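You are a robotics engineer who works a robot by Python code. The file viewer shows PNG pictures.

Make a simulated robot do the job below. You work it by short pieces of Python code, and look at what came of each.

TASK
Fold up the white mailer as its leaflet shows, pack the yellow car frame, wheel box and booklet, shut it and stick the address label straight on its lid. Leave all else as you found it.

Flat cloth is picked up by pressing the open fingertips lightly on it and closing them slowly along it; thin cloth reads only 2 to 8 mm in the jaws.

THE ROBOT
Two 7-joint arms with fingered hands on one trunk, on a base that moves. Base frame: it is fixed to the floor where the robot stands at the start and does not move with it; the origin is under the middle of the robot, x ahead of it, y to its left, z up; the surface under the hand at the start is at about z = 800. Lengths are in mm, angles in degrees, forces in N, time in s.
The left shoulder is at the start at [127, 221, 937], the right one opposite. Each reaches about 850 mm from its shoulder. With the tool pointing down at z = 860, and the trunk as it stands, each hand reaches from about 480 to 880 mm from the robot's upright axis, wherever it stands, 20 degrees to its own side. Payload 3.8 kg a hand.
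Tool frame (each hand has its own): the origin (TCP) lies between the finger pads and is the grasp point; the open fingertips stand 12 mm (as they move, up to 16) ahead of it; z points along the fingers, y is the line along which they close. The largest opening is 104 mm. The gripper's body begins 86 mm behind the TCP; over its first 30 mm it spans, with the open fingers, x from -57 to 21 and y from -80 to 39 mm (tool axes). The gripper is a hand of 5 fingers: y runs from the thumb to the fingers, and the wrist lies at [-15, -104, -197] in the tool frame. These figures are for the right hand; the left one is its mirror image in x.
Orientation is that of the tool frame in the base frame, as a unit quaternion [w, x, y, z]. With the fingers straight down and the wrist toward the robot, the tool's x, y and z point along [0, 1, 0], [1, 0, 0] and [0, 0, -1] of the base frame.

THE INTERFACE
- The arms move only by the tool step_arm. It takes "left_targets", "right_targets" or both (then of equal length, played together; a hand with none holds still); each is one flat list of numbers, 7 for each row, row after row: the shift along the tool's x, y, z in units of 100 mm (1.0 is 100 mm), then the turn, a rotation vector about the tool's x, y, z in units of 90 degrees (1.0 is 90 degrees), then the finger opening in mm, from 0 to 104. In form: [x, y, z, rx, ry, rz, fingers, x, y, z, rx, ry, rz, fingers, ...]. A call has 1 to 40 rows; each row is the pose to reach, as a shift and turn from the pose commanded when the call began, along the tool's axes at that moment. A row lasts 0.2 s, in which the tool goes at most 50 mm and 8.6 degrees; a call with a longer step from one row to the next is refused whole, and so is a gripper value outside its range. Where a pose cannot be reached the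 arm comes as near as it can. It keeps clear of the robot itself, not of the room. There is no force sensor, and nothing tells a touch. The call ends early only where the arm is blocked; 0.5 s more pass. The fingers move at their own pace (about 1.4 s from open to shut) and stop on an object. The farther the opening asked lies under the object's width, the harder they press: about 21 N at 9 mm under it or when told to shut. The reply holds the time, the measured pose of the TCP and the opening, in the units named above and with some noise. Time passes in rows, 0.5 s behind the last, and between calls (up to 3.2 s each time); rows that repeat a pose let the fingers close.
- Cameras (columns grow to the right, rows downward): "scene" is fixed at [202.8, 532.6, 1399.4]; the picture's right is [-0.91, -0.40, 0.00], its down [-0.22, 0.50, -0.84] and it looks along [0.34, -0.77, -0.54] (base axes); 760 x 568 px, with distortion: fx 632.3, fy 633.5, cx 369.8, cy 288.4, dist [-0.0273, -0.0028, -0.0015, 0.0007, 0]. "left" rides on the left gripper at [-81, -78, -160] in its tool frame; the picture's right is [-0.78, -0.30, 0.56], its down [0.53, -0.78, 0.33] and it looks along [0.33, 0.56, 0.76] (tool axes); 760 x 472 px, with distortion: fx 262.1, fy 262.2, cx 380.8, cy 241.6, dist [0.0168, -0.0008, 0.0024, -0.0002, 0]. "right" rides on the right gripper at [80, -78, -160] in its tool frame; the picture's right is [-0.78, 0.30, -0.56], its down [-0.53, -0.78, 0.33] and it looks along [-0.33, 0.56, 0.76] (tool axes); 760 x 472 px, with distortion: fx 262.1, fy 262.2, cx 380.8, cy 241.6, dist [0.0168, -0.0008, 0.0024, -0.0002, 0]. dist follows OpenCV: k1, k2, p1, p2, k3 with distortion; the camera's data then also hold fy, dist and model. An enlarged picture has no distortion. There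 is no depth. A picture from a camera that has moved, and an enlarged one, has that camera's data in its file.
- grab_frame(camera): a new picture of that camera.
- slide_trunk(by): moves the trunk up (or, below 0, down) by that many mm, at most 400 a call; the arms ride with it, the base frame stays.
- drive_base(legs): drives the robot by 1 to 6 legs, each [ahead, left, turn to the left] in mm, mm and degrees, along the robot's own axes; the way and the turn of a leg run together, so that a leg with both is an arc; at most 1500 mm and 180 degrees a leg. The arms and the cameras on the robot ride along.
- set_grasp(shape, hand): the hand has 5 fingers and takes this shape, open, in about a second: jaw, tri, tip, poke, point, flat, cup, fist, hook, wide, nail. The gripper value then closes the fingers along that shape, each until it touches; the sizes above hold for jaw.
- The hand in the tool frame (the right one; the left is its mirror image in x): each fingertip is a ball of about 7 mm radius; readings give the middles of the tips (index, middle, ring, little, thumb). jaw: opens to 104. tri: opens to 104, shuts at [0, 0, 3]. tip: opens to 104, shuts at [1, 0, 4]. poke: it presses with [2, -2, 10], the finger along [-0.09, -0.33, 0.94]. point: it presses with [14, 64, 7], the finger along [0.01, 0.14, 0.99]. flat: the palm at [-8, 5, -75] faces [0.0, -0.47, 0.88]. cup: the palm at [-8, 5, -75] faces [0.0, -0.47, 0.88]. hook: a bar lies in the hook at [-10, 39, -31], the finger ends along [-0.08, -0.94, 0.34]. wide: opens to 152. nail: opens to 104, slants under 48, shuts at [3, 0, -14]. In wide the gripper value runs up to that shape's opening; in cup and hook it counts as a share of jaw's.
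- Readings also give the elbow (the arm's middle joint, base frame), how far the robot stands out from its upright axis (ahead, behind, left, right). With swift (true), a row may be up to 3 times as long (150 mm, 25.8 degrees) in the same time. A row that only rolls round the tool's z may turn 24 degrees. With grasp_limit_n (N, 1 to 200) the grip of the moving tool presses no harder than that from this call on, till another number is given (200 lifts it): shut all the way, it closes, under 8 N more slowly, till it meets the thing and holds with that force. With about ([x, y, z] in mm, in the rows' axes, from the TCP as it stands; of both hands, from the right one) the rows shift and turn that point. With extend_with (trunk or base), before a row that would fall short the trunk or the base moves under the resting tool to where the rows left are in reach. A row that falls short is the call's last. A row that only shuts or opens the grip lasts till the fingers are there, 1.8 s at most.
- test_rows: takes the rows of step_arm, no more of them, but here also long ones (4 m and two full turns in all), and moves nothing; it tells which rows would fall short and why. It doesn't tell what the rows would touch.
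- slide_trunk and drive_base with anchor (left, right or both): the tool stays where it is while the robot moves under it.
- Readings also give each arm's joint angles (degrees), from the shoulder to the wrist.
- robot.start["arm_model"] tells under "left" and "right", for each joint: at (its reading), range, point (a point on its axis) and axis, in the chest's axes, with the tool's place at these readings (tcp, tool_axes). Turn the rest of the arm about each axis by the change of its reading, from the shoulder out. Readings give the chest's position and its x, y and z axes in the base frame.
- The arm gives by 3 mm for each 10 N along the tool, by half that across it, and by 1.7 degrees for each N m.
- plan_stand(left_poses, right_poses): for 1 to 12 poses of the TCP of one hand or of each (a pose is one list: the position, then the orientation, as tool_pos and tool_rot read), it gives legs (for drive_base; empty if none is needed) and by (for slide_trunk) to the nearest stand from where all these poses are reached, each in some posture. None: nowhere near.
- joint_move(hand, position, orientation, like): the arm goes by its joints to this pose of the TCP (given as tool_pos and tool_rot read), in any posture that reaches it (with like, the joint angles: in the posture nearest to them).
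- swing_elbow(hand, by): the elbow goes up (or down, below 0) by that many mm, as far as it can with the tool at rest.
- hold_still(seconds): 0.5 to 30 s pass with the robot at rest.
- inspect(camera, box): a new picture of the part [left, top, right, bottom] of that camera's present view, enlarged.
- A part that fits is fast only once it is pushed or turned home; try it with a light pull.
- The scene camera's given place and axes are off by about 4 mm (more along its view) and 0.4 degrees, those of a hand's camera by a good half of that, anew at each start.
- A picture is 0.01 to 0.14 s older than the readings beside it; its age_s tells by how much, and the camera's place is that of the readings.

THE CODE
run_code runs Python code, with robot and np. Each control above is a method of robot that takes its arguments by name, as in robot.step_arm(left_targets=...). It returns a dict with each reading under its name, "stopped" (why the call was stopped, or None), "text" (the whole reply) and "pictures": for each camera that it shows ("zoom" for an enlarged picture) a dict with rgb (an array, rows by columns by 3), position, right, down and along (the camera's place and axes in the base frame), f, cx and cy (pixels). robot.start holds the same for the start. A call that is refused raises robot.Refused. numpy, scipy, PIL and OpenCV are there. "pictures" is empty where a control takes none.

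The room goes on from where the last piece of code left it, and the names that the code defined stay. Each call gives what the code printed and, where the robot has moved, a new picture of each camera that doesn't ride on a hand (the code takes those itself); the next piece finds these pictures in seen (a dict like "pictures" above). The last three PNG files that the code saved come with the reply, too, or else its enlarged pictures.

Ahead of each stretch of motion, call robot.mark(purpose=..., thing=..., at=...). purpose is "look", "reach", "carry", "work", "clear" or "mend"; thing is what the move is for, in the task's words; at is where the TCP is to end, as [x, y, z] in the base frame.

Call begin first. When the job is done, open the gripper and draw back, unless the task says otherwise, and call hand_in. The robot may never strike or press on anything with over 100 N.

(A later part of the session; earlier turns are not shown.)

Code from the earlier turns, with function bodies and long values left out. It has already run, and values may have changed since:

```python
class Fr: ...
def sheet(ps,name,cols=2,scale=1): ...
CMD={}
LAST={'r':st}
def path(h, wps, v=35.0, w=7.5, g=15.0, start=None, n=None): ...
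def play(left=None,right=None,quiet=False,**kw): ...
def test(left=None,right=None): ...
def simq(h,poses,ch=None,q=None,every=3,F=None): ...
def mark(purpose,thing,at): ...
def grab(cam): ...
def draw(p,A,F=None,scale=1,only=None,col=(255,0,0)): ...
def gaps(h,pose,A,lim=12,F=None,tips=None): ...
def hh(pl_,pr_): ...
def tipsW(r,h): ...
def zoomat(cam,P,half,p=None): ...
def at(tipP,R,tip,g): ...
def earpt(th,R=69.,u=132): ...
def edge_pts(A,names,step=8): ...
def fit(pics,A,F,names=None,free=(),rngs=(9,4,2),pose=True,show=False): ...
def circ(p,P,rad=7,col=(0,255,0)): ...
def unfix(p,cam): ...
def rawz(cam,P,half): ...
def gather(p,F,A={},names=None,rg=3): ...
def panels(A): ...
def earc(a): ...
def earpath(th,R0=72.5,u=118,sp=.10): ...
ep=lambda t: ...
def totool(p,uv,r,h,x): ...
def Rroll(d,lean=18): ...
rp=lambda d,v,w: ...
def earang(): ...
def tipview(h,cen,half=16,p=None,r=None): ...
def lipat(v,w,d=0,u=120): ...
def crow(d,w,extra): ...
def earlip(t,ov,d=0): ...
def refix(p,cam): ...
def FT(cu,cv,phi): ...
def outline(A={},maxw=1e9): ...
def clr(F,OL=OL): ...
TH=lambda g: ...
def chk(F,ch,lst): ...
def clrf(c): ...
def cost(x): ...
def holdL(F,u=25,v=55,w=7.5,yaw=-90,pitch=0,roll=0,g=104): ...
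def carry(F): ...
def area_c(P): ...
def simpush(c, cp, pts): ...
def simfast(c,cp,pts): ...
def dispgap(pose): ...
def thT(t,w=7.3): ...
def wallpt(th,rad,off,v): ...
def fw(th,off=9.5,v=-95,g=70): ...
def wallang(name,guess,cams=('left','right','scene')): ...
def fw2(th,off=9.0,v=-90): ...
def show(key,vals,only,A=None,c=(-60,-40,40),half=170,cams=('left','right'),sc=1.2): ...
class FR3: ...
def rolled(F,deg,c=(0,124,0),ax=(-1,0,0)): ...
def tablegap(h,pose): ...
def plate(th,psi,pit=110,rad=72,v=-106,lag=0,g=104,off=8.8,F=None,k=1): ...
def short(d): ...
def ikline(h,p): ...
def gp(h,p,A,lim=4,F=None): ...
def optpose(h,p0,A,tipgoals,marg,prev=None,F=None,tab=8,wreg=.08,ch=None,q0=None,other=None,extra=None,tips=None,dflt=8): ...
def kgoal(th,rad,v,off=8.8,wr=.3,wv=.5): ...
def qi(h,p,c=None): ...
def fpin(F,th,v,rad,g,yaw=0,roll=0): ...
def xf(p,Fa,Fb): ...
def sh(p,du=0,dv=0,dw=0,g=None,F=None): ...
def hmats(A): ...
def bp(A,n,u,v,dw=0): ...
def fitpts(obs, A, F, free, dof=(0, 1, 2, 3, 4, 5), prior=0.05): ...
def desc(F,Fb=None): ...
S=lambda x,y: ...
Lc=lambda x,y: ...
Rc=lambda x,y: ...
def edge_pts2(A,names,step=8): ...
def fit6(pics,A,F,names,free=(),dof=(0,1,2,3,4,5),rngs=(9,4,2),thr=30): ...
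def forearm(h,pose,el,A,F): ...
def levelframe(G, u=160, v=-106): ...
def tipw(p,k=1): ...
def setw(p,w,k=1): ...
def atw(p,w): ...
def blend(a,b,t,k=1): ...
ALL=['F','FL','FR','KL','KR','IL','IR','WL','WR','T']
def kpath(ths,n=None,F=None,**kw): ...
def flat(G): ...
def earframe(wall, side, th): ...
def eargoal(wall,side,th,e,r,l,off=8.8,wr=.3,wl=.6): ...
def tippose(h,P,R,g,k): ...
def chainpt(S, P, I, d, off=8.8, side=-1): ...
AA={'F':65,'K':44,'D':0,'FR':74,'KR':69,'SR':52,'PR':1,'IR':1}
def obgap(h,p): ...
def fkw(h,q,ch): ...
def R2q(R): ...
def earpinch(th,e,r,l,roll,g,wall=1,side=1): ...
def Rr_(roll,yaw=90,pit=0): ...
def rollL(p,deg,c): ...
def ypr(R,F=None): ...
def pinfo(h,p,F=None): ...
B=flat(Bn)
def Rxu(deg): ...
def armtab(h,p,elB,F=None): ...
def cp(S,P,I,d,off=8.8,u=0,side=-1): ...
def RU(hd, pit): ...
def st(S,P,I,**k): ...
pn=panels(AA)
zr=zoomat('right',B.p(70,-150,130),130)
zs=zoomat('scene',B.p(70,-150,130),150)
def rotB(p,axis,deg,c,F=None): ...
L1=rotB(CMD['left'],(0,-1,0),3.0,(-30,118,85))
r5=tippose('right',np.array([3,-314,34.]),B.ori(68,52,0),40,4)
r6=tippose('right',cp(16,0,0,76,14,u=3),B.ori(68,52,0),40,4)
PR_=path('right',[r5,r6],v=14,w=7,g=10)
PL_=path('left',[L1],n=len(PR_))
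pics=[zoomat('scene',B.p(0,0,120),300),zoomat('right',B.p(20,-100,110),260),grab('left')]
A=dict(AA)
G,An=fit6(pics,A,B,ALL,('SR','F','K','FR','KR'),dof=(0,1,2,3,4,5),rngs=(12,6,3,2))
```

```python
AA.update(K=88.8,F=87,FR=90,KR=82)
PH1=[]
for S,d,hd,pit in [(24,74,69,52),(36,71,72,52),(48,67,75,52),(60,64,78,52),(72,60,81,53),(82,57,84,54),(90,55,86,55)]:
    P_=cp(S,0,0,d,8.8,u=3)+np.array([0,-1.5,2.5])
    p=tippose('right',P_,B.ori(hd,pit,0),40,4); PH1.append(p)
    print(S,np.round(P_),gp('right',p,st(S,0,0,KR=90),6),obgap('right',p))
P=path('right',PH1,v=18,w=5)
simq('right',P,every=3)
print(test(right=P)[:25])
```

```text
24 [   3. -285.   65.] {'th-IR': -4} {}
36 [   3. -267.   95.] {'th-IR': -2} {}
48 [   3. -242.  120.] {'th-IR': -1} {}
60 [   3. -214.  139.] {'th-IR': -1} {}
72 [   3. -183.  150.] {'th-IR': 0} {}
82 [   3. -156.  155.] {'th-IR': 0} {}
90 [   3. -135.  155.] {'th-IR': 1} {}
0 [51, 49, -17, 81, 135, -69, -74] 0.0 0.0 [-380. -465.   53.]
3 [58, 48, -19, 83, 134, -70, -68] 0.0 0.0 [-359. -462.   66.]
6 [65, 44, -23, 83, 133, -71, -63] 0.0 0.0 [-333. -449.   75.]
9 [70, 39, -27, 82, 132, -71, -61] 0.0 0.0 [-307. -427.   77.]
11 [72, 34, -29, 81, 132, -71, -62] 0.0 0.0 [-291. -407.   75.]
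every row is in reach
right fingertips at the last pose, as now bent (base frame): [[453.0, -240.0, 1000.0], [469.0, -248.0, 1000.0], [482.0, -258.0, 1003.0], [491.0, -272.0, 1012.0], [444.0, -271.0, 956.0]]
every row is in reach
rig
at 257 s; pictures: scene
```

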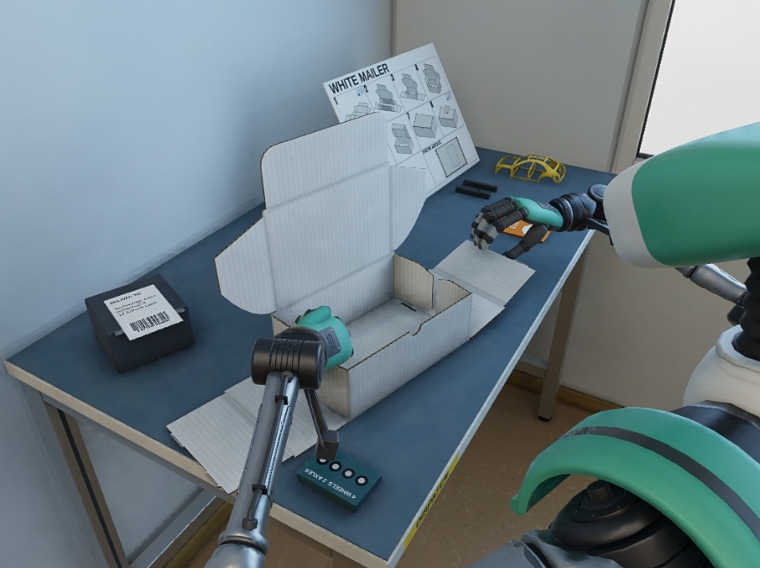

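```python
mark('work','mailer right side wall',PH1[-1][0])
P=path('right',PH1[:4],v=16,w=5)
r=play(right=P)
pics=[zoomat('scene',B.p(0,-40,110),290),zoomat('right',B.p(20,-140,110),220),grab('left')]
A=dict(AA);A.update(WR=0,WL=0,T=0,K=89,F=88,SR=58,KR=88)
G,An=fit6(pics,A,B,ALL+['SR'],('SR','F','K','IR'),dof=(0,1,2,3,4,5),rngs=(12,6,3,2))
print(desc(G,B),{k:round(float(v),1) for k,v in An.items()})
sheet([pics[0],pics[1],draw(pics[0],An,G),draw(pics[1],An,G)],'z.png',2)
```

```text
left uvw [ 28.1 114.2  41.2] err [-1.2  0.4  4.5] ang 0.8 open 0.0 q [66, 67, -47, 120, 76, -40, -65] elb [-342.  453.  127.]
right uvw [   3.3 -198.4  163.4] err [-2.8  0.5  1.2] ang 0.5 open 41.1 q [67, 44, -25, 84, 133, -70, -63] elb [-331. -447.   80.]
Traceback (most recent call last):
  File "code158", line 7, in <module>
    G,An=fit6(pics,A,B,ALL+['SR'],('SR','F','K','IR'),dof=(0,1,2,3,4,5),rngs=(12,6,3,2))
         ~~~~^^^^^^^^^^^^^^^^^^^^^^^^^^^^^^^^^^^^^^^^^^^^^^^^^^^^^^^^^^^^^^^^^^^^^^^^^^^
  File "code94", line 12, in fit6
    F2,A2=st_(x);E=edge_pts(A2,names);grp=[]
                   ~~~~~~~~^^^^^^^^^^
  File "code31", line 9, in edge_pts
    for e in FREE[n]:
             ~~~~^^^
KeyError: 'SR'
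at 259 s; pictures: scene, 887_zoom.png, 889_zoom.png
```

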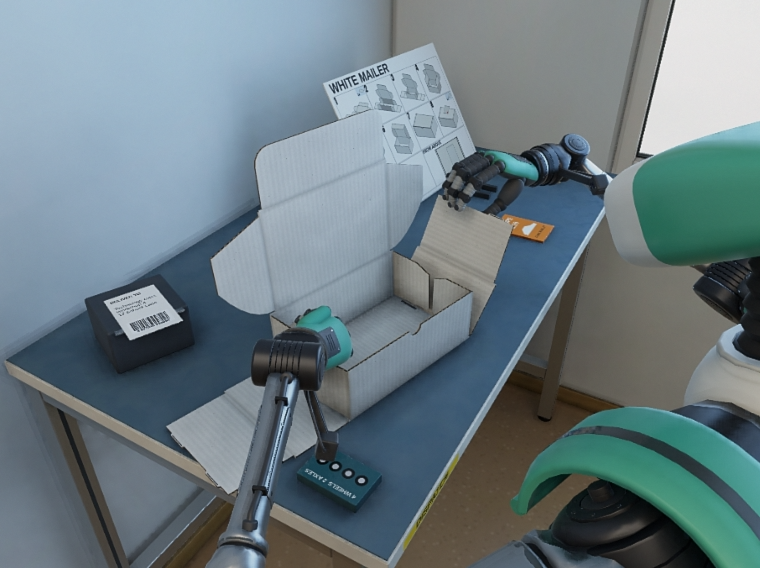

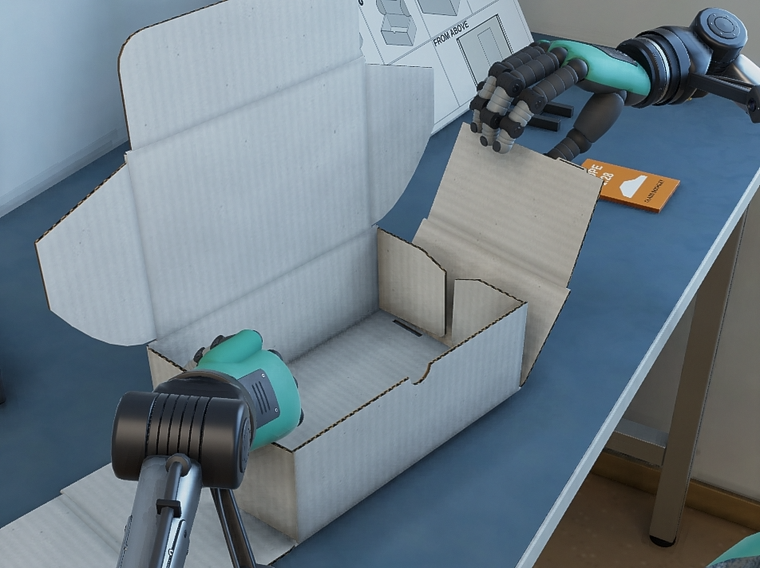

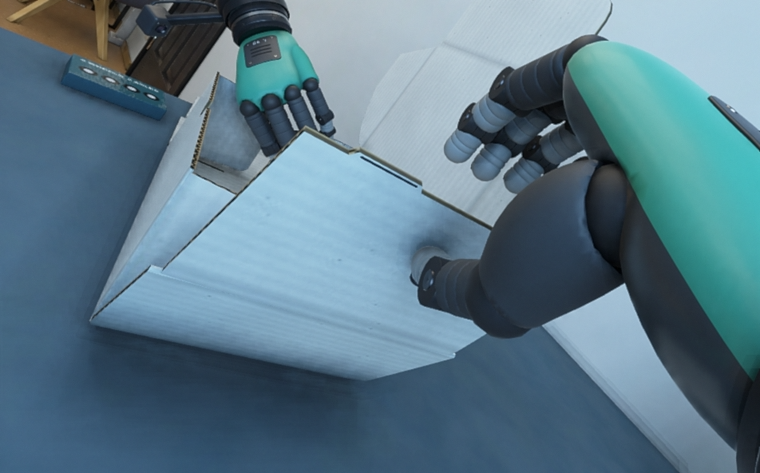

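```python
A=dict(AA);A.update(WR=0,WL=0,T=0,K=88,F=88,SR=52,IR=6,KR=88)
G,An=fit6(pics,A,B,ALL,('SR','F','K','IR'),dof=(0,1,2,3,4,5),rngs=(16,8,3,2))
print(desc(G,B),{k:round(float(v),1) for k,v in An.items()})
sheet([draw(pics[0],An,G),draw(pics[1],An,G)],'z.png',2)
```

```text
fit6 n [144, 74, 26] med 0.33 [ 3.2 -5.   1.3 -2.4 -0.3  0.1  1.5 -0.6 -0.1  5.1] {'SR': 53.5, 'F': 87.4, 'K': 87.9, 'IR': 11.1}
origin [ 3.2 -5.   1.3] rot(u,v,w) [-2.4 -0.3  0.1]
None {'F': 87.4, 'K': 87.9, 'D': 0.0, 'FR': 90.0, 'KR': 88.0, 'SR': 53.5, 'PR': 0.0, 'IR': 11.1, 'FL': 88.0, 'KL': 93.0, 'WR': 0.0, 'WL': 0.0, 'T': 0.0}
at 259 s; pictures: z.png
```

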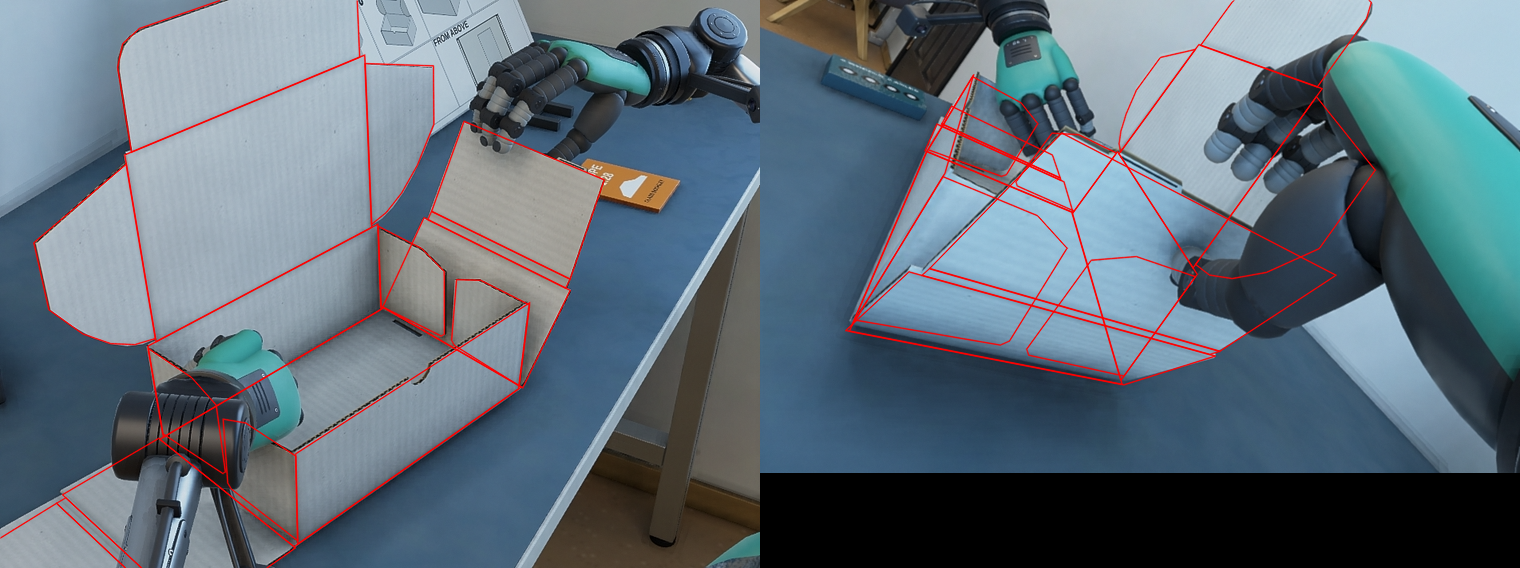

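```python
AA.update(K=88,F=87.5,FR=90,KR=90,SR=53.5,PR=5.5,IR=5.5)
def shiftF(F,du,dv,dang=0):
    O=F.p(du,dv,0); return Fr(O[:2],F.ang+dang,O[2])
B_old=B
B=shiftF(B,2.5,-3)
print(B.O,B.ang,B_old.O)
def fork(h,f,t,hd=None,F=None,roll=0):
    "fingertip (middle) at f, thumb at t (only v,w count); u from f[0] = TCP's u"
    d=np.array(f[1:])-np.array(t[1:]); L=np.linalg.norm(d); g=L-14.8
    sgn=1 if h=='right' else -1
    pit=np.degrees(np.arctan2(d[1],sgn*d[0]))-np.degrees(np.arctan2(-1.5,L))
    R=(F or B).ori(hd if hd is not None else 90*sgn,pit,roll)
    p=tippose(h,np.array(f,float),R,max(g,0),1)
    return (p[0]+(F or B).R@np.array([f[0]-(F or B).inv(p[0])[0],0,0]),R,max(g,0))
PH2=[];ST2=[]
for S,PI,d,hd,pit,g,dw in [(68,6,60,81,53,40,5),(81,8,56,85,55,38,4),(90,12,51,88,57,34,2),(90,18,47,90,58,24,1),(90,23,44,90,57,14,0)]:
    p=tippose('right',cp(S,PI,PI,d,8.8,u=-2)+[0,0,dw],B.ori(hd,pit,0),g,4); PH2.append(p);ST2.append((S,PI,PI))
PH3=[];ST3=[]
for PI,d,pit,g in [(26,72,46,14),(30,71,40,26),(36,69,36,50)]:
    p=tippose('right',cp(90,PI,PI,d,8.8,u=9),B.ori(90,pit,0),g,1); PH3.append(p);ST3.append((90,PI,PI))
for PI,d,tv,tw in [(44,66,-137,62),(54,64,-134,58),(64,62,-133.5,52),(74,62,-133.5,44),(82,61,-133.5,38),(87,60,-133.5,35)]:
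    p=fork('right',cp(90,PI,PI,d,8.8,u=-4),(0,tv,tw)); PH3.append(p);ST3.append((90,PI,PI))
for p,s in zip(PH2+PH3,ST2+ST3):
    i=pinfo('right',p)
    print(s,i[1],'pit',round(np.degrees(np.arcsin(i[5][2]))),'g',round(p[2]),'th',i[11],'mid',i[15],gp('right',p,st(*s),6),hh(CMD['left'],p)[0])
P=path('right',PH2+PH3,v=14,w=5,g=10); print(len(P))
simq('right',P,every=4)
```

```text
[ 496.65219676 -150.83335418  800.        ] -23.112658876370848 [ 495.53048078 -147.09279897  800.        ]
(68, 6, 6) [0.0, -164.0, 178.0] pit 53 g 40 th [-2.0, -179.0, 154.0] mid [14.0, -147.0, 197.0] {'th-IR': -2} 225
(81, 8, 8) [-1.0, -127.0, 181.0] pit 55 g 38 th [-2.0, -140.0, 157.0] mid [12.0, -110.0, 200.0] {'th-IR': 0} 192
(90, 12, 12) [-2.0, -99.0, 172.0] pit 57 g 34 th [-2.0, -110.0, 150.0] mid [10.0, -83.0, 190.0] {'th-IR': 0} 164
(90, 18, 18) [-2.0, -93.0, 160.0] pit 58 g 24 th [-2.0, -102.0, 142.0] mid [9.0, -80.0, 174.0] {'f1-IR': 2, 'f0-IR': 2, 'th-IR': 0} 156
(90, 23, 23) [-2.0, -90.0, 148.0] pit 57 g 14 th [-2.0, -96.0, 134.0] mid [9.0, -79.0, 158.0] {'f1-IR': 5, 'f0-IR': 5, 'th-IR': -1} 151
(90, 26, 26) [-2.0, -82.0, 141.0] pit 46 g 14 th [-2.0, -91.0, 128.0] mid [9.0, -70.0, 148.0] {'f2-IR': 4, 'f1-IR': 0, 'f0-IR': 0, 'th-IR': -4} 139
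(90, 30, 30) [-2.0, -81.0, 130.0] pit 40 g 26 th [-2.0, -96.0, 115.0] mid [9.0, -63.0, 140.0] {'f2-IR': 4, 'f1-IR': 0, 'f0-IR': 0, 'th-IR': -7} 130
(90, 36, 36) [-2.0, -85.0, 110.0] pit 36 g 50 th [-2.0, -110.0, 89.0] mid [9.0, -57.0, 126.0] {'th-SR': 2, 'th-PR': -6, 'f2-IR': 4, 'f1-IR': 0, 'f0-IR': 0, 'th-IR': -7} 120
(90, 44, 44) [-4.0, -96.0, 87.0] pit 29 g 80 th [-4.0, -137.0, 62.0] mid [7.0, -53.0, 107.0] {'th-SR': 3, 'f2-IR': 4, 'f1-IR': 0, 'f0-IR': 1} 111
(90, 54, 54) [-4.0, -95.0, 74.0] pit 19 g 69 th [-4.0, -134.0, 58.0] mid [7.0, -54.0, 83.0] {'th-FR': 4, 'th-SR': 0, 'f2-IR': 4, 'f1-IR': 0, 'f0-IR': 0} 109
(90, 64, 64) [-4.0, -98.0, 60.0] pit 9 g 56 th [-4.0, -134.0, 52.0] mid [7.0, -63.0, 62.0] {'th-FR': 4, 'th-SR': 0, 'th-PR': 4, 'f2-IR': 3, 'f1-IR': 0, 'f0-IR': 0} 107
(90, 74, 74) [-4.0, -105.0, 47.0] pit 2 g 42 th [-4.0, -134.0, 44.0] mid [7.0, -76.0, 44.0] {'th-FR': 4, 'th-SR': -1, 'th-PR': -1, 'f2-IR': 3, 'f1-IR': 0, 'f0-IR': 0} 106
(90, 82, 82) [-4.0, -112.0, 40.0] pit -2 g 28 th [-4.0, -134.0, 38.0] mid [7.0, -91.0, 35.0] {'th-FR': 4, 'th-SR': 0, 'th-PR': 0, 'f2-IR': 2, 'f1-IR': 0, 'f0-IR': 0} 111
(90, 87, 87) [-4.0, -117.0, 37.0] pit -3 g 17 th [-4.0, -134.0, 35.0] mid [7.0, -101.0, 32.0] {'th-FR': 3, 'th-SR': 0, 'th-PR': 3, 'f2-IR': 1, 'f1-IR': 0, 'f0-IR': 0, 'f3-IR': 5} 117
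27
0 [68, 43, -26, 83, 133, -70, -62] 0.0 0.0 [-326. -440.   80.]
4 [71, 37, -29, 82, 133, -70, -62] 0.0 0.0 [-303. -415.   77.]
8 [70, 30, -31, 78, 134, -72, -67] 0.0 0.0 [-289. -386.   63.]
12 [78, 32, -39, 79, 124, -74, -60] 0.0 0.0 [-276. -393.   93.]
16 [79, 34, -43, 80, 119, -75, -59] 0.0 0.0 [-277. -398.   99.]
20 [85, 33, -50, 80, 110, -79, -54] 0.0 0.0 [-267. -396.  120.]
24 [92, 31, -58, 80, 99, -85, -48] 0.0 0.0 [-252. -384.  143.]
26 [93, 31, -60, 80, 98, -86, -48] 0.0 0.0 [-252. -384.  146.]
at 259 s; pictures: none, as the robot has not moved
```

```python
PH3=[];ST3=[]
for PI,d,pit,g in [(25,72,39,16),(27,71,31,44)]:
    p=tippose('right',cp(90,PI,PI,d,8.8,u=9),B.ori(90,pit,0),g,1); PH3.append(p);ST3.append((90,PI,PI))
for PI,d,tv,tw in [(30,70,-141,99),(36,68,-139,74),(44,66,-136,62),(54,64,-134,58),(64,62,-133.5,52),(74,62,-133.5,42),(82,61,-133.5,36),(87,60,-133.5,33)]:
    p=fork('right',cp(90,PI,PI,d,8.8,u=-4),(0,tv,tw)); PH3.append(p);ST3.append((90,PI,PI))
for p,s in zip(PH3,ST3):
    i=pinfo('right',p)
    print(s,i[1],'pit',round(np.degrees(np.arcsin(i[5][2]))),'g',round(p[2]),'th',i[11],'mid',i[15],gp('right',p,st(*s),6),hh(CMD['left'],p)[0])
P=path('right',PH2,v=15,w=5,g=10); print(len(P),test(right=P)[:20])
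mark('work','mailer right side wall and inner panel',PH2[-1][0])
r=play(right=P)
pics=[zoomat('scene',B.p(0,-40,110),290),zoomat('right',B.p(0,-110,100),170),grab('left')]
A=st(90,23,23)
sheet([pics[0],pics[1],draw(pics[0],A),draw(pics[1],A)],'z.png',2)
```

```text
(90, 25, 25) [-2.0, -86.0, 144.0] pit 39 g 16 th [-2.0, -96.0, 132.0] mid [9.0, -72.0, 150.0] {'f2-IR': 4, 'f1-IR': 0, 'f0-IR': 0, 'th-IR': 1} 141
(90, 27, 27) [-2.0, -96.0, 134.0] pit 31 g 44 th [-2.0, -120.0, 117.0] mid [9.0, -69.0, 146.0] {'f2-IR': 4, 'f1-IR': 0, 'f0-IR': 0, 'th-IR': 6} 137
(90, 30, 30) [-4.0, -104.0, 122.0] pit 29 g 72 th [-4.0, -141.0, 99.0] mid [7.0, -64.0, 139.0] {'f2-IR': 4, 'f1-IR': 0, 'f0-IR': 1} 131
(90, 36, 36) [-4.0, -100.0, 103.0] pit 33 g 81 th [-4.0, -139.0, 74.0] mid [7.0, -58.0, 126.0] {'th-SR': 5, 'f2-IR': 4, 'f1-IR': 0, 'f0-IR': 1} 121
(90, 44, 44) [-4.0, -96.0, 87.0] pit 29 g 79 th [-4.0, -136.0, 62.0] mid [7.0, -53.0, 107.0] {'th-SR': 2, 'f2-IR': 4, 'f1-IR': 0, 'f0-IR': 0} 111
(90, 54, 54) [-4.0, -95.0, 74.0] pit 19 g 69 th [-4.0, -134.0, 58.0] mid [7.0, -54.0, 83.0] {'th-FR': 4, 'th-SR': 0, 'f2-IR': 4, 'f1-IR': 0, 'f0-IR': 0} 109
(90, 64, 64) [-4.0, -98.0, 60.0] pit 9 g 56 th [-4.0, -134.0, 52.0] mid [7.0, -63.0, 62.0] {'th-FR': 4, 'th-SR': 0, 'th-PR': 4, 'f2-IR': 3, 'f1-IR': 0, 'f0-IR': 0} 107
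(90, 74, 74) [-4.0, -105.0, 46.0] pit 3 g 42 th [-4.0, -134.0, 42.0] mid [7.0, -76.0, 44.0] {'th-FR': 4, 'th-SR': 0, 'th-PR': 0, 'f2-IR': 3, 'f1-IR': 0, 'f0-IR': 0} 108
(90, 82, 82) [-4.0, -112.0, 39.0] pit 1 g 27 th [-4.0, -134.0, 36.0] mid [7.0, -91.0, 35.0] {'th-FR': 3, 'th-SR': 0, 'th-PR': 3, 'f2-IR': 2, 'f1-IR': 0, 'f0-IR': 0} 113
(90, 87, 87) [-4.0, -117.0, 36.0] pit 0 g 17 th [-4.0, -134.0, 33.0] mid [7.0, -101.0, 32.0] {'th-FR': 3, 'th-SR': 0, 'f2-IR': 1, 'f1-IR': 0, 'f0-IR': 0, 'f3-IR': 4} 119
every row is in reach
right fingertips at the last pose, as now bent (base frame): [[460.0, -213.0, 969.0], [475.0, -220.0, 969.0], [490.0, -229.0, 972.0], [499.0, -243.0, 981.0], [453.0, -245.0, 924.0]]
9 every row is in reac
left uvw [ 25.8 117.3  40.8] err [-1.   0.4  4.1] ang 1.1 open 0.0 q [66, 67, -47, 120, 76, -41, -65] elb [-343.  455.  129.]
right uvw [ -3.4 -89.4 150.3] err [-1.4  0.7  2. ] ang 0.4 open 28.2 q [69, 30, -30, 78, 133, -72, -67] elb [-292. -381.   63.]
at 262 s; pictures: scene, z.png
```

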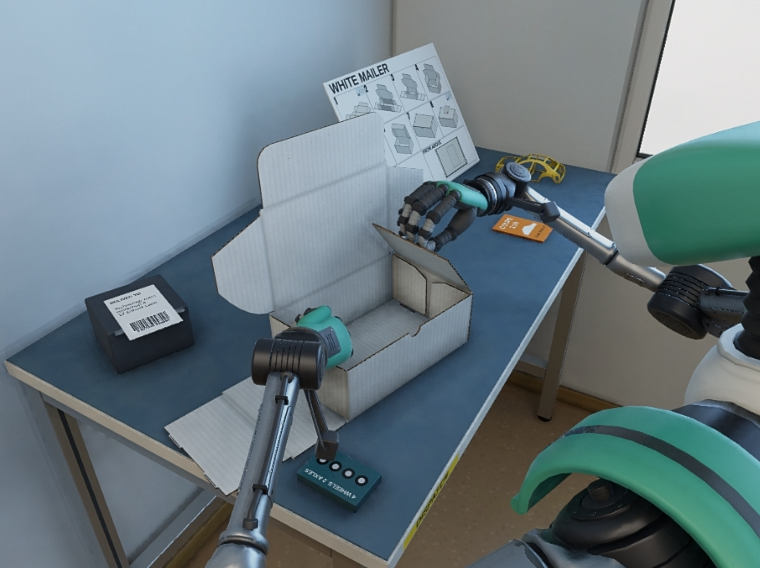

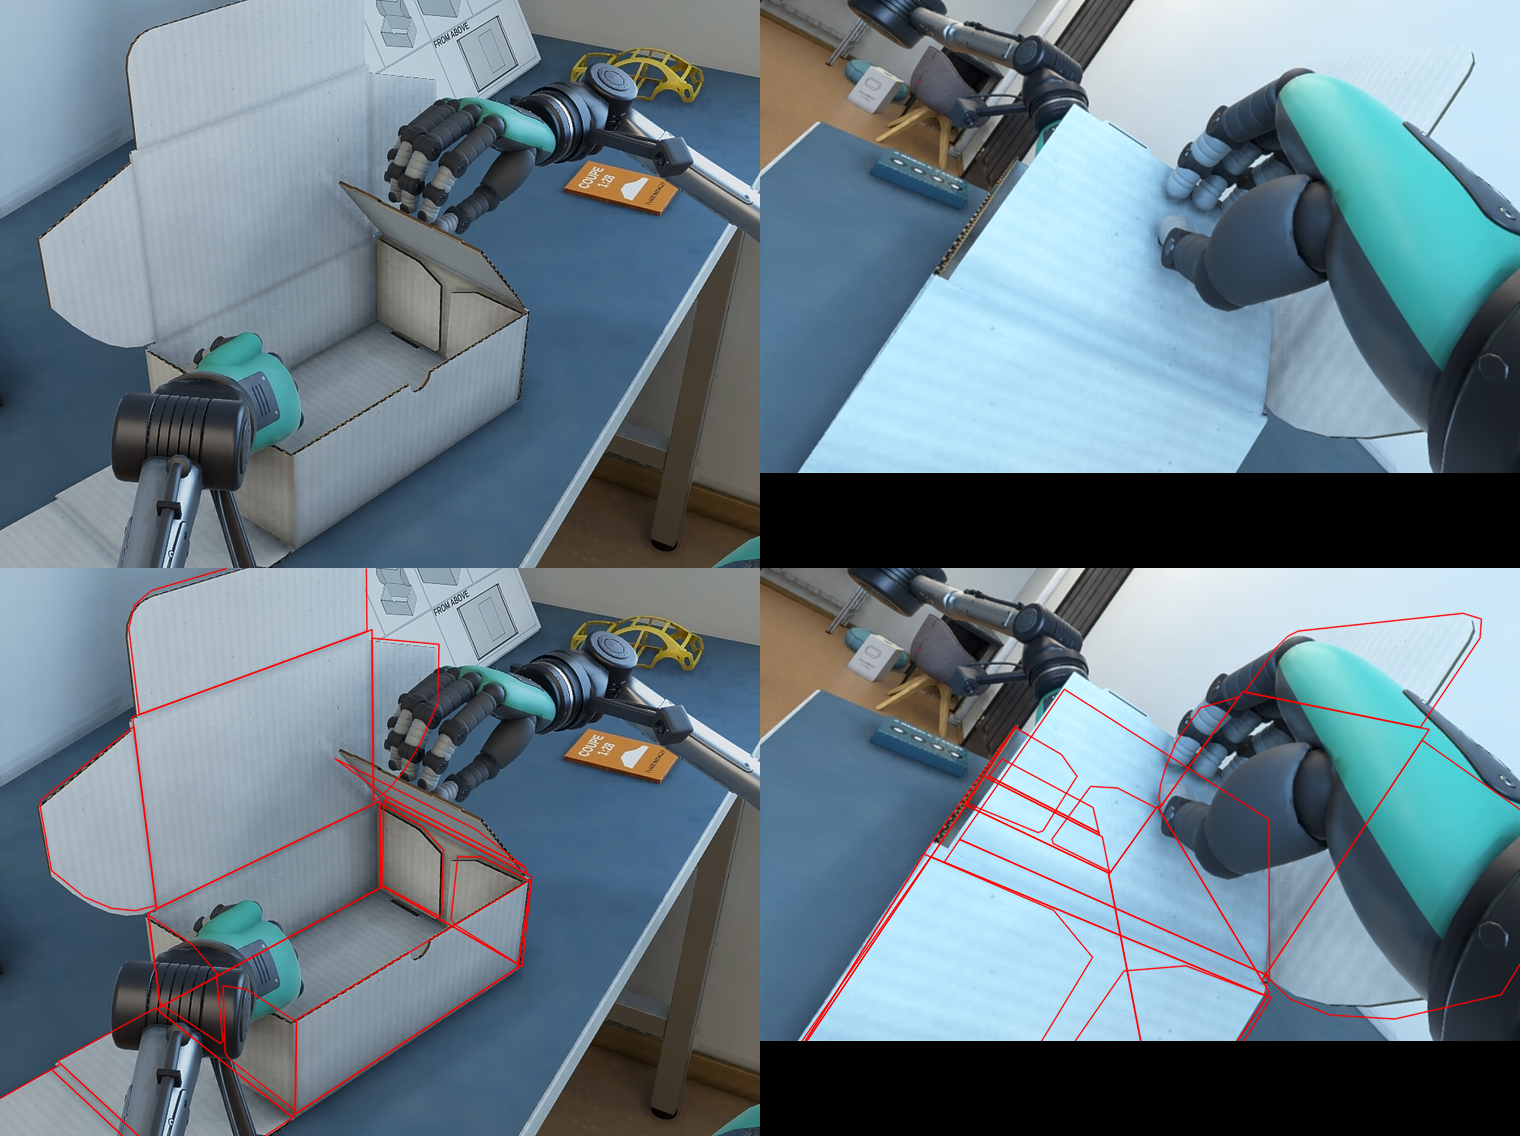

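```python
print(np.round([B.inv(t) for t in tipsW(LAST['r'],'right')],1))
A=st(90,21,21)
G,An=fit6(pics,A,B,ALL,('F','K','IR'),dof=(0,1,2,3,4,5),rngs=(14,8,3,2))
print(desc(G,B),{k:round(float(v),1) for k,v in An.items()})
sheet([draw(pics[0],An,G),draw(pics[1],An,G)],'z.png',2)
```

```text
[[ -9.3 -76.4 164.8]
 [  7.3 -73.7 166.3]
 [ 25.2 -78.1 166.8]
 [ 39.3 -89.2 173.8]
 [ -3.7 -95.5 141.4]]
fit6 n [127, 34, 21] med 0.35 [-0.4  2.8 -1.9 -0.  -0.6  0.3  0.6 -0.3 -4.1] {'F': 88.1, 'K': 87.7, 'IR': 16.9}
origin [-0.4  2.8 -1.9] rot(u,v,w) [-0.  -0.6  0.3]
None {'F': 88.1, 'K': 87.7, 'D': 0.0, 'FR': 90.0, 'KR': 90.0, 'SR': 90.0, 'PR': 21.0, 'IR': 16.9, 'FL': 88.0, 'KL': 93.0}
at 262 s; pictures: z.png
```

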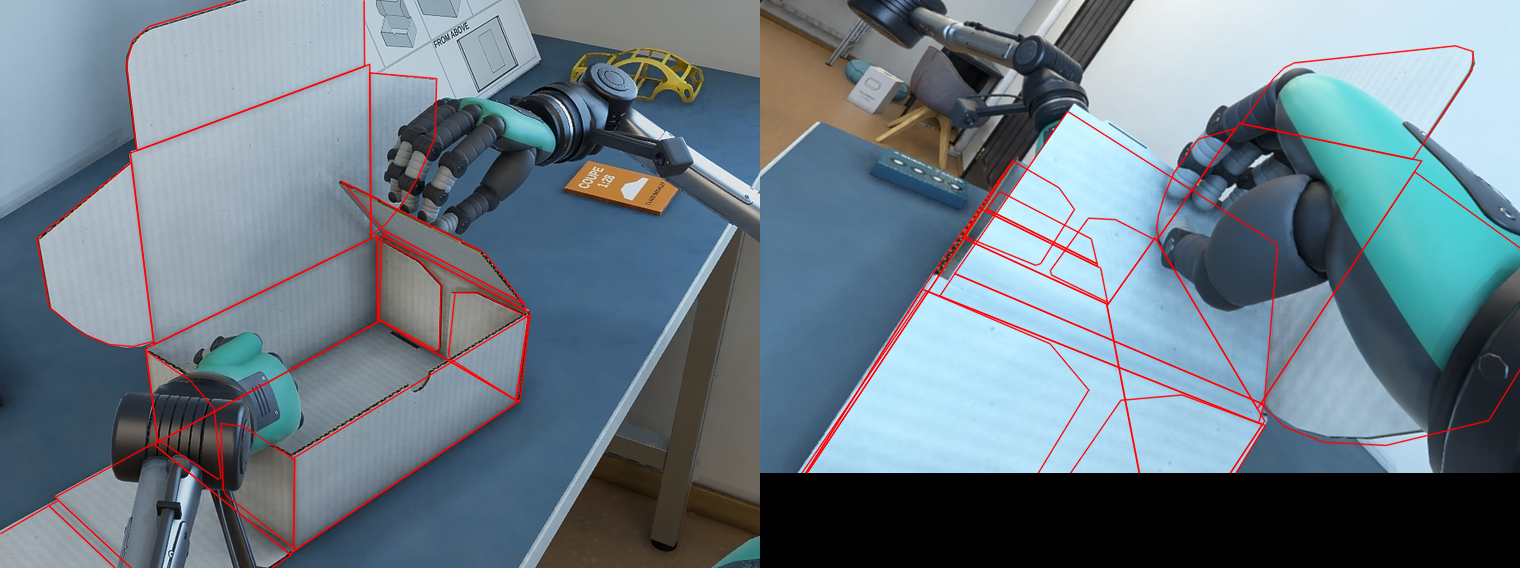

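```python
B=shiftF(B,0,2.0)
PH3=[];ST3=[]
for PI,d,pit,g in [(24,68,40,20),(27,66,31,44)]:
    p=tippose('right',cp(90,PI,PI,d,8.8,u=9),B.ori(90,pit,0),g,1); PH3.append(p);ST3.append((90,PI,PI))
for PI,d,tv,tw in [(30,66,-141,99),(36,65,-139,74),(44,64,-135,62),(54,63,-134,58),(64,62,-133.5,52),(74,62,-133.5,42),(82,61,-133.5,36),(87,60,-133.5,33)]:
    p=fork('right',cp(90,PI,PI,d,8.8,u=-4),(0,tv,tw)); PH3.append(p);ST3.append((90,PI,PI))
P=path('right',PH3[:6],v=12,w=5,g=9); print(len(P),test(right=P)[:20])
mark('work','mailer right inner panel',PH3[-1][0])
r=play(right=P)
print(np.round([B.inv(t) for t in tipsW(LAST['r'],'right')],1))
pics=[zoomat('scene',B.p(0,-60,70),200),zoomat('right',B.p(0,-110,70),150),grab('left')]
A=st(90,54,54)
sheet([pics[0],pics[1],draw(pics[0],A),draw(pics[1],A)],'z.png',2)
```

```text
every row is in reach
right fingertips at the last pose, as now bent (base frame): [[454.0, -223.0, 876.0], [471.0, -226.0, 876.0], [488.0, -228.0, 881.0], [499.0, -240.0, 892.0], [452.0, -238.0, 875.0]]
14 every row is in reac
left uvw [ 25.9 115.1  40.7] err [-0.9  0.3  4. ] ang 1.1 open 0.0 q [66, 67, -47, 120, 76, -41, -65] elb [-344.  455.  127.]
right uvw [ -4.6 -95.7  75.7] err [-0.6 -0.3  1.7] ang 0.3 open 70.6 q [84, 33, -48, 81, 110, -79, -54] elb [-267. -394.  116.]
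[[ -10.3  -55.3   86.1]
 [   5.7  -54.6   85.3]
 [  23.2  -56.6   88.1]
 [  37.9  -58.9  102.2]
 [  -4.5 -134.9   59.5]]
at 265 s; pictures: scene, z.png
```

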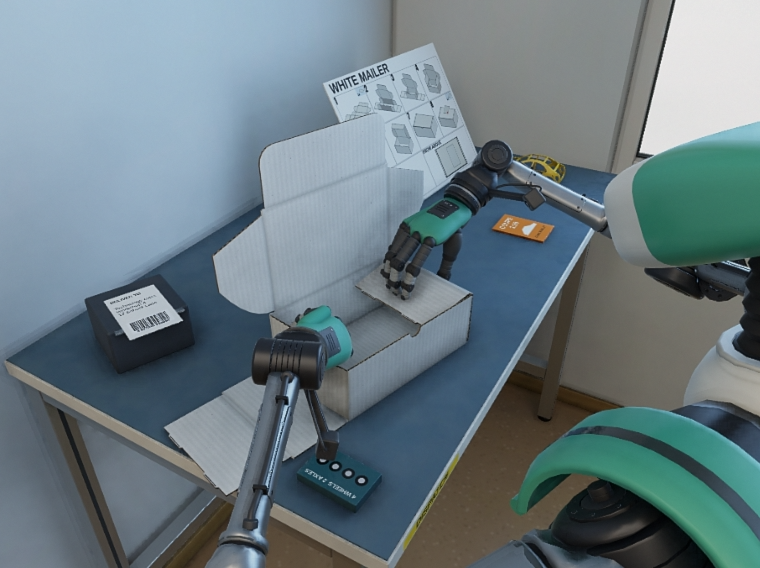

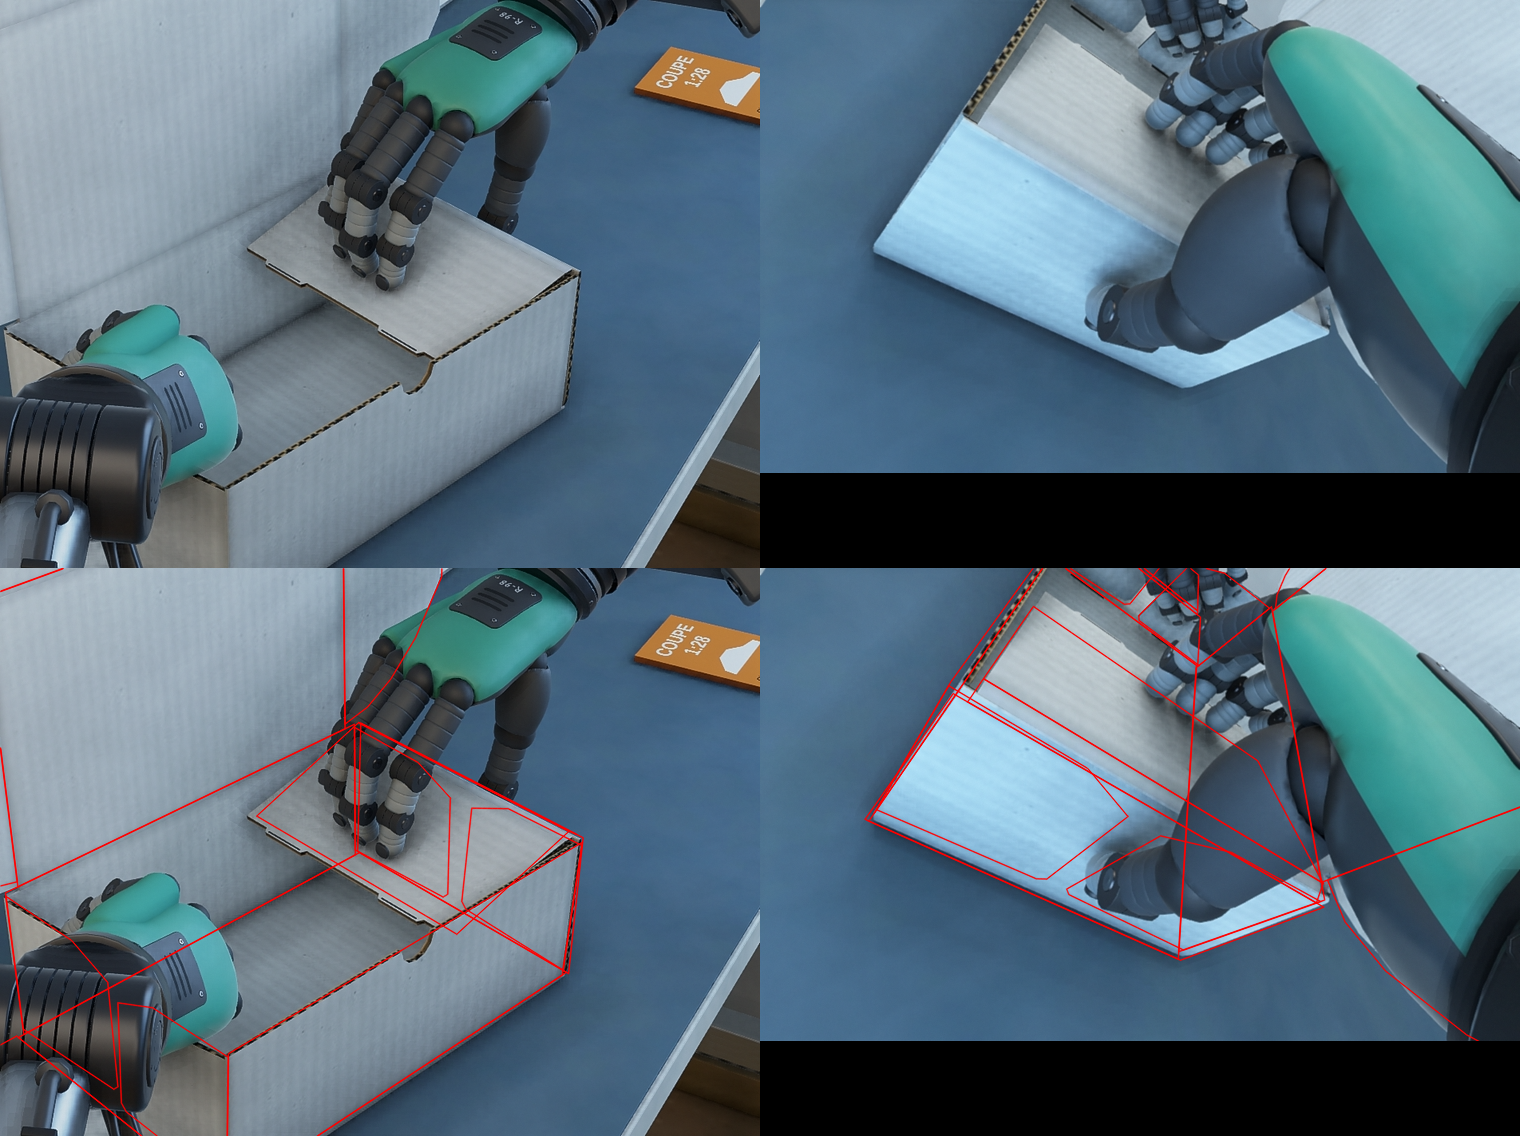

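```python
pf=fork('right',cp(90,90,90,59,8.8,u=-4),(0,-133.3,31))
print(pinfo('right',pf))
pf=(pf[0],pf[1],0.0)
P=path('right',PH3[6:]+[pf],v=10,w=5,g=8); print(len(P),test(right=P)[:20])
r=play(right=P+[P[-1]]*2)
print(np.round([B.inv(t) for t in tipsW(LAST['r'],'right')],1))
pics=[zoomat('scene',B.p(0,-100,40),130),zoomat('left',B.p(0,-110,40),150),zoomat('right',B.p(0,-110,70),150)]
A=st(90,90,90)
sheet([pics[0],pics[2],draw(pics[0],A),draw(pics[2],A)],'z.png',2)
```

```text
('P', [-4.0, -120.0, 34.0], 'head', 90, 'y', [0.0, 1.0, 0.05], 'z', [0.0, 0.05, -1.0], 'g', np.float64(10.800195311754969), 'thumb', [-4.0, -134.0, 31.0], 'idx', [-10.0, -108.0, 31.0], 'mid', [7.0, -108.0, 31.0])
every row is in reach
right fingertips at the last pose, as now bent (base frame): [[456.0, -217.0, 833.0], [472.0, -223.0, 833.0], [487.0, -231.0, 836.0], [501.0, -235.0, 850.0], [429.0, -296.0, 830.0]]
9 every row is in reac
left uvw [ 25.2 114.4  40.5] err [-1.6 -0.5  3.8] ang 0.8 open 0.0 q [66, 67, -47, 120, 76, -41, -64] elb [-343.  453.  126.]
right uvw [  -4.8 -118.8   34.4] err [-0.8  1.5  0.2] ang 0.4 open 29.5 q [89, 33, -56, 81, 101, -83, -51] elb [-261. -393.  131.]
[[ -11.4  -94.8   32.1]
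 [   6.4  -93.1   31.5]
 [  21.3  -92.3   36.4]
 [  36.7  -98.8   47.6]
 [  -5.8 -131.7   32.9]]
at 268 s; pictures: scene, z.png
```

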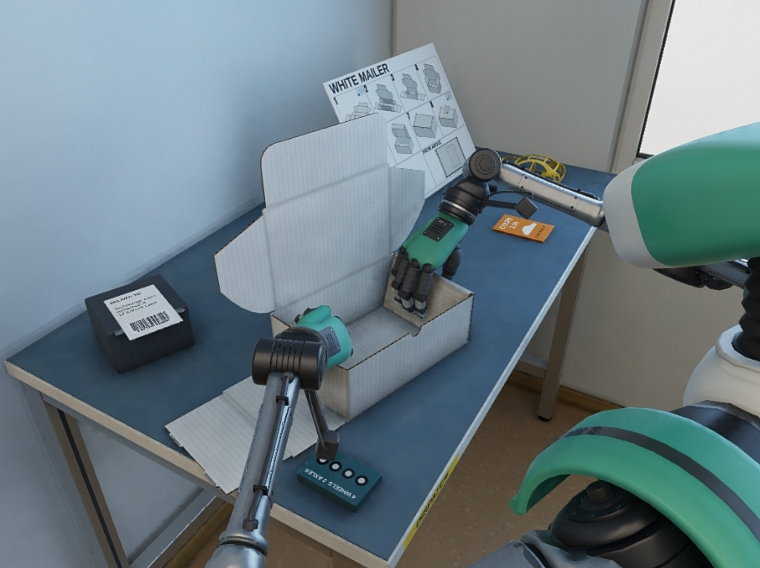

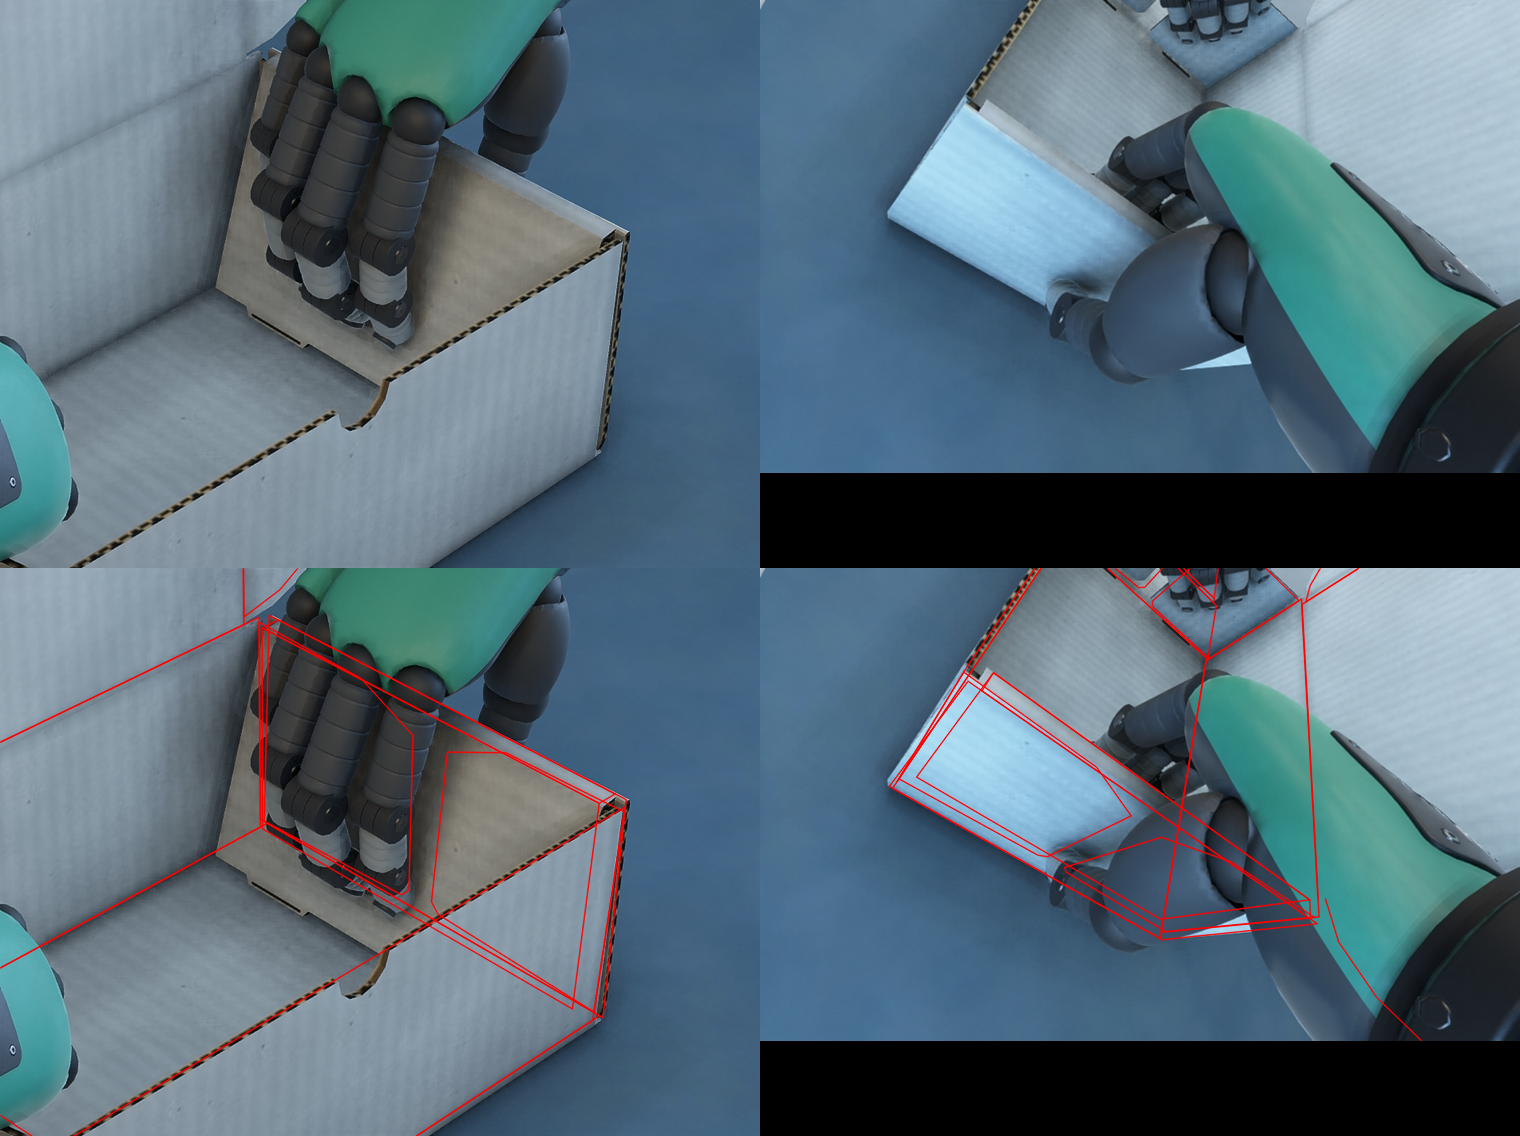

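```python
pics=[zoomat('scene',B.p(40,-100,8),45),zoomat('scene',B.p(-70,-118,85),40),zoomat('right',B.p(-70,-118,85),50),grab('left')]
sheet(pics,'z.png',2)
print(LAST['r']['text'][-1500:])
```

```text
time: 267.8
left_tool_pos: [565.5, -53.7, 840.5]
left_tool_rot: [0.089, 0.87, -0.224, 0.431]
left_opening: 0.0
left_shape: jaw
left_fingertips: [[-6.5, 6.4, 3.2], [12.0, 4.7, 4.7], [27.8, 3.2, 0.3], [43.9, 1.2, -13.1], [1.3, -6.7, 2.7]]
left_joint angles: [66.1, 67.0, -47.0, 119.7, 75.7, -40.9, -64.2]
left_elbow: [360.0, 401.9, 925.7]
right_tool_pos: [446.4, -256.4, 834.4]
right_tool_rot: [0.008, 0.198, 0.98, 0.027]
right_opening: 29.5
right_shape: jaw
right_fingertips: [[6.5, 23.9, 3.6], [-11.3, 25.5, 4.4], [-26.2, 26.5, -0.4], [-41.6, 20.5, -11.9], [1.1, -12.9, 0.8]]
right_joint angles: [88.9, 33.2, -56.4, 80.9, 101.0, -83.3, -50.9]
right_elbow: [102.8, -408.1, 930.9]
right joints allow a turn about the tool's z of: [230.0, -100.0]
trunk travel left (down, up): [-102.0, 354.0]
robot x, y, heading: [-51.8, 64.8, -26.6]
stands out: [662.0, 371.0, 558.0, 440.0]
chest position: [7.0, 38.9, 1016.5]
chest axes: [[0.847, -0.4244, -0.32], [0.4479, 0.8941, -0.0002], [0.2862, -0.1432, 0.9474]]
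at 268 s; pictures: z.png
```

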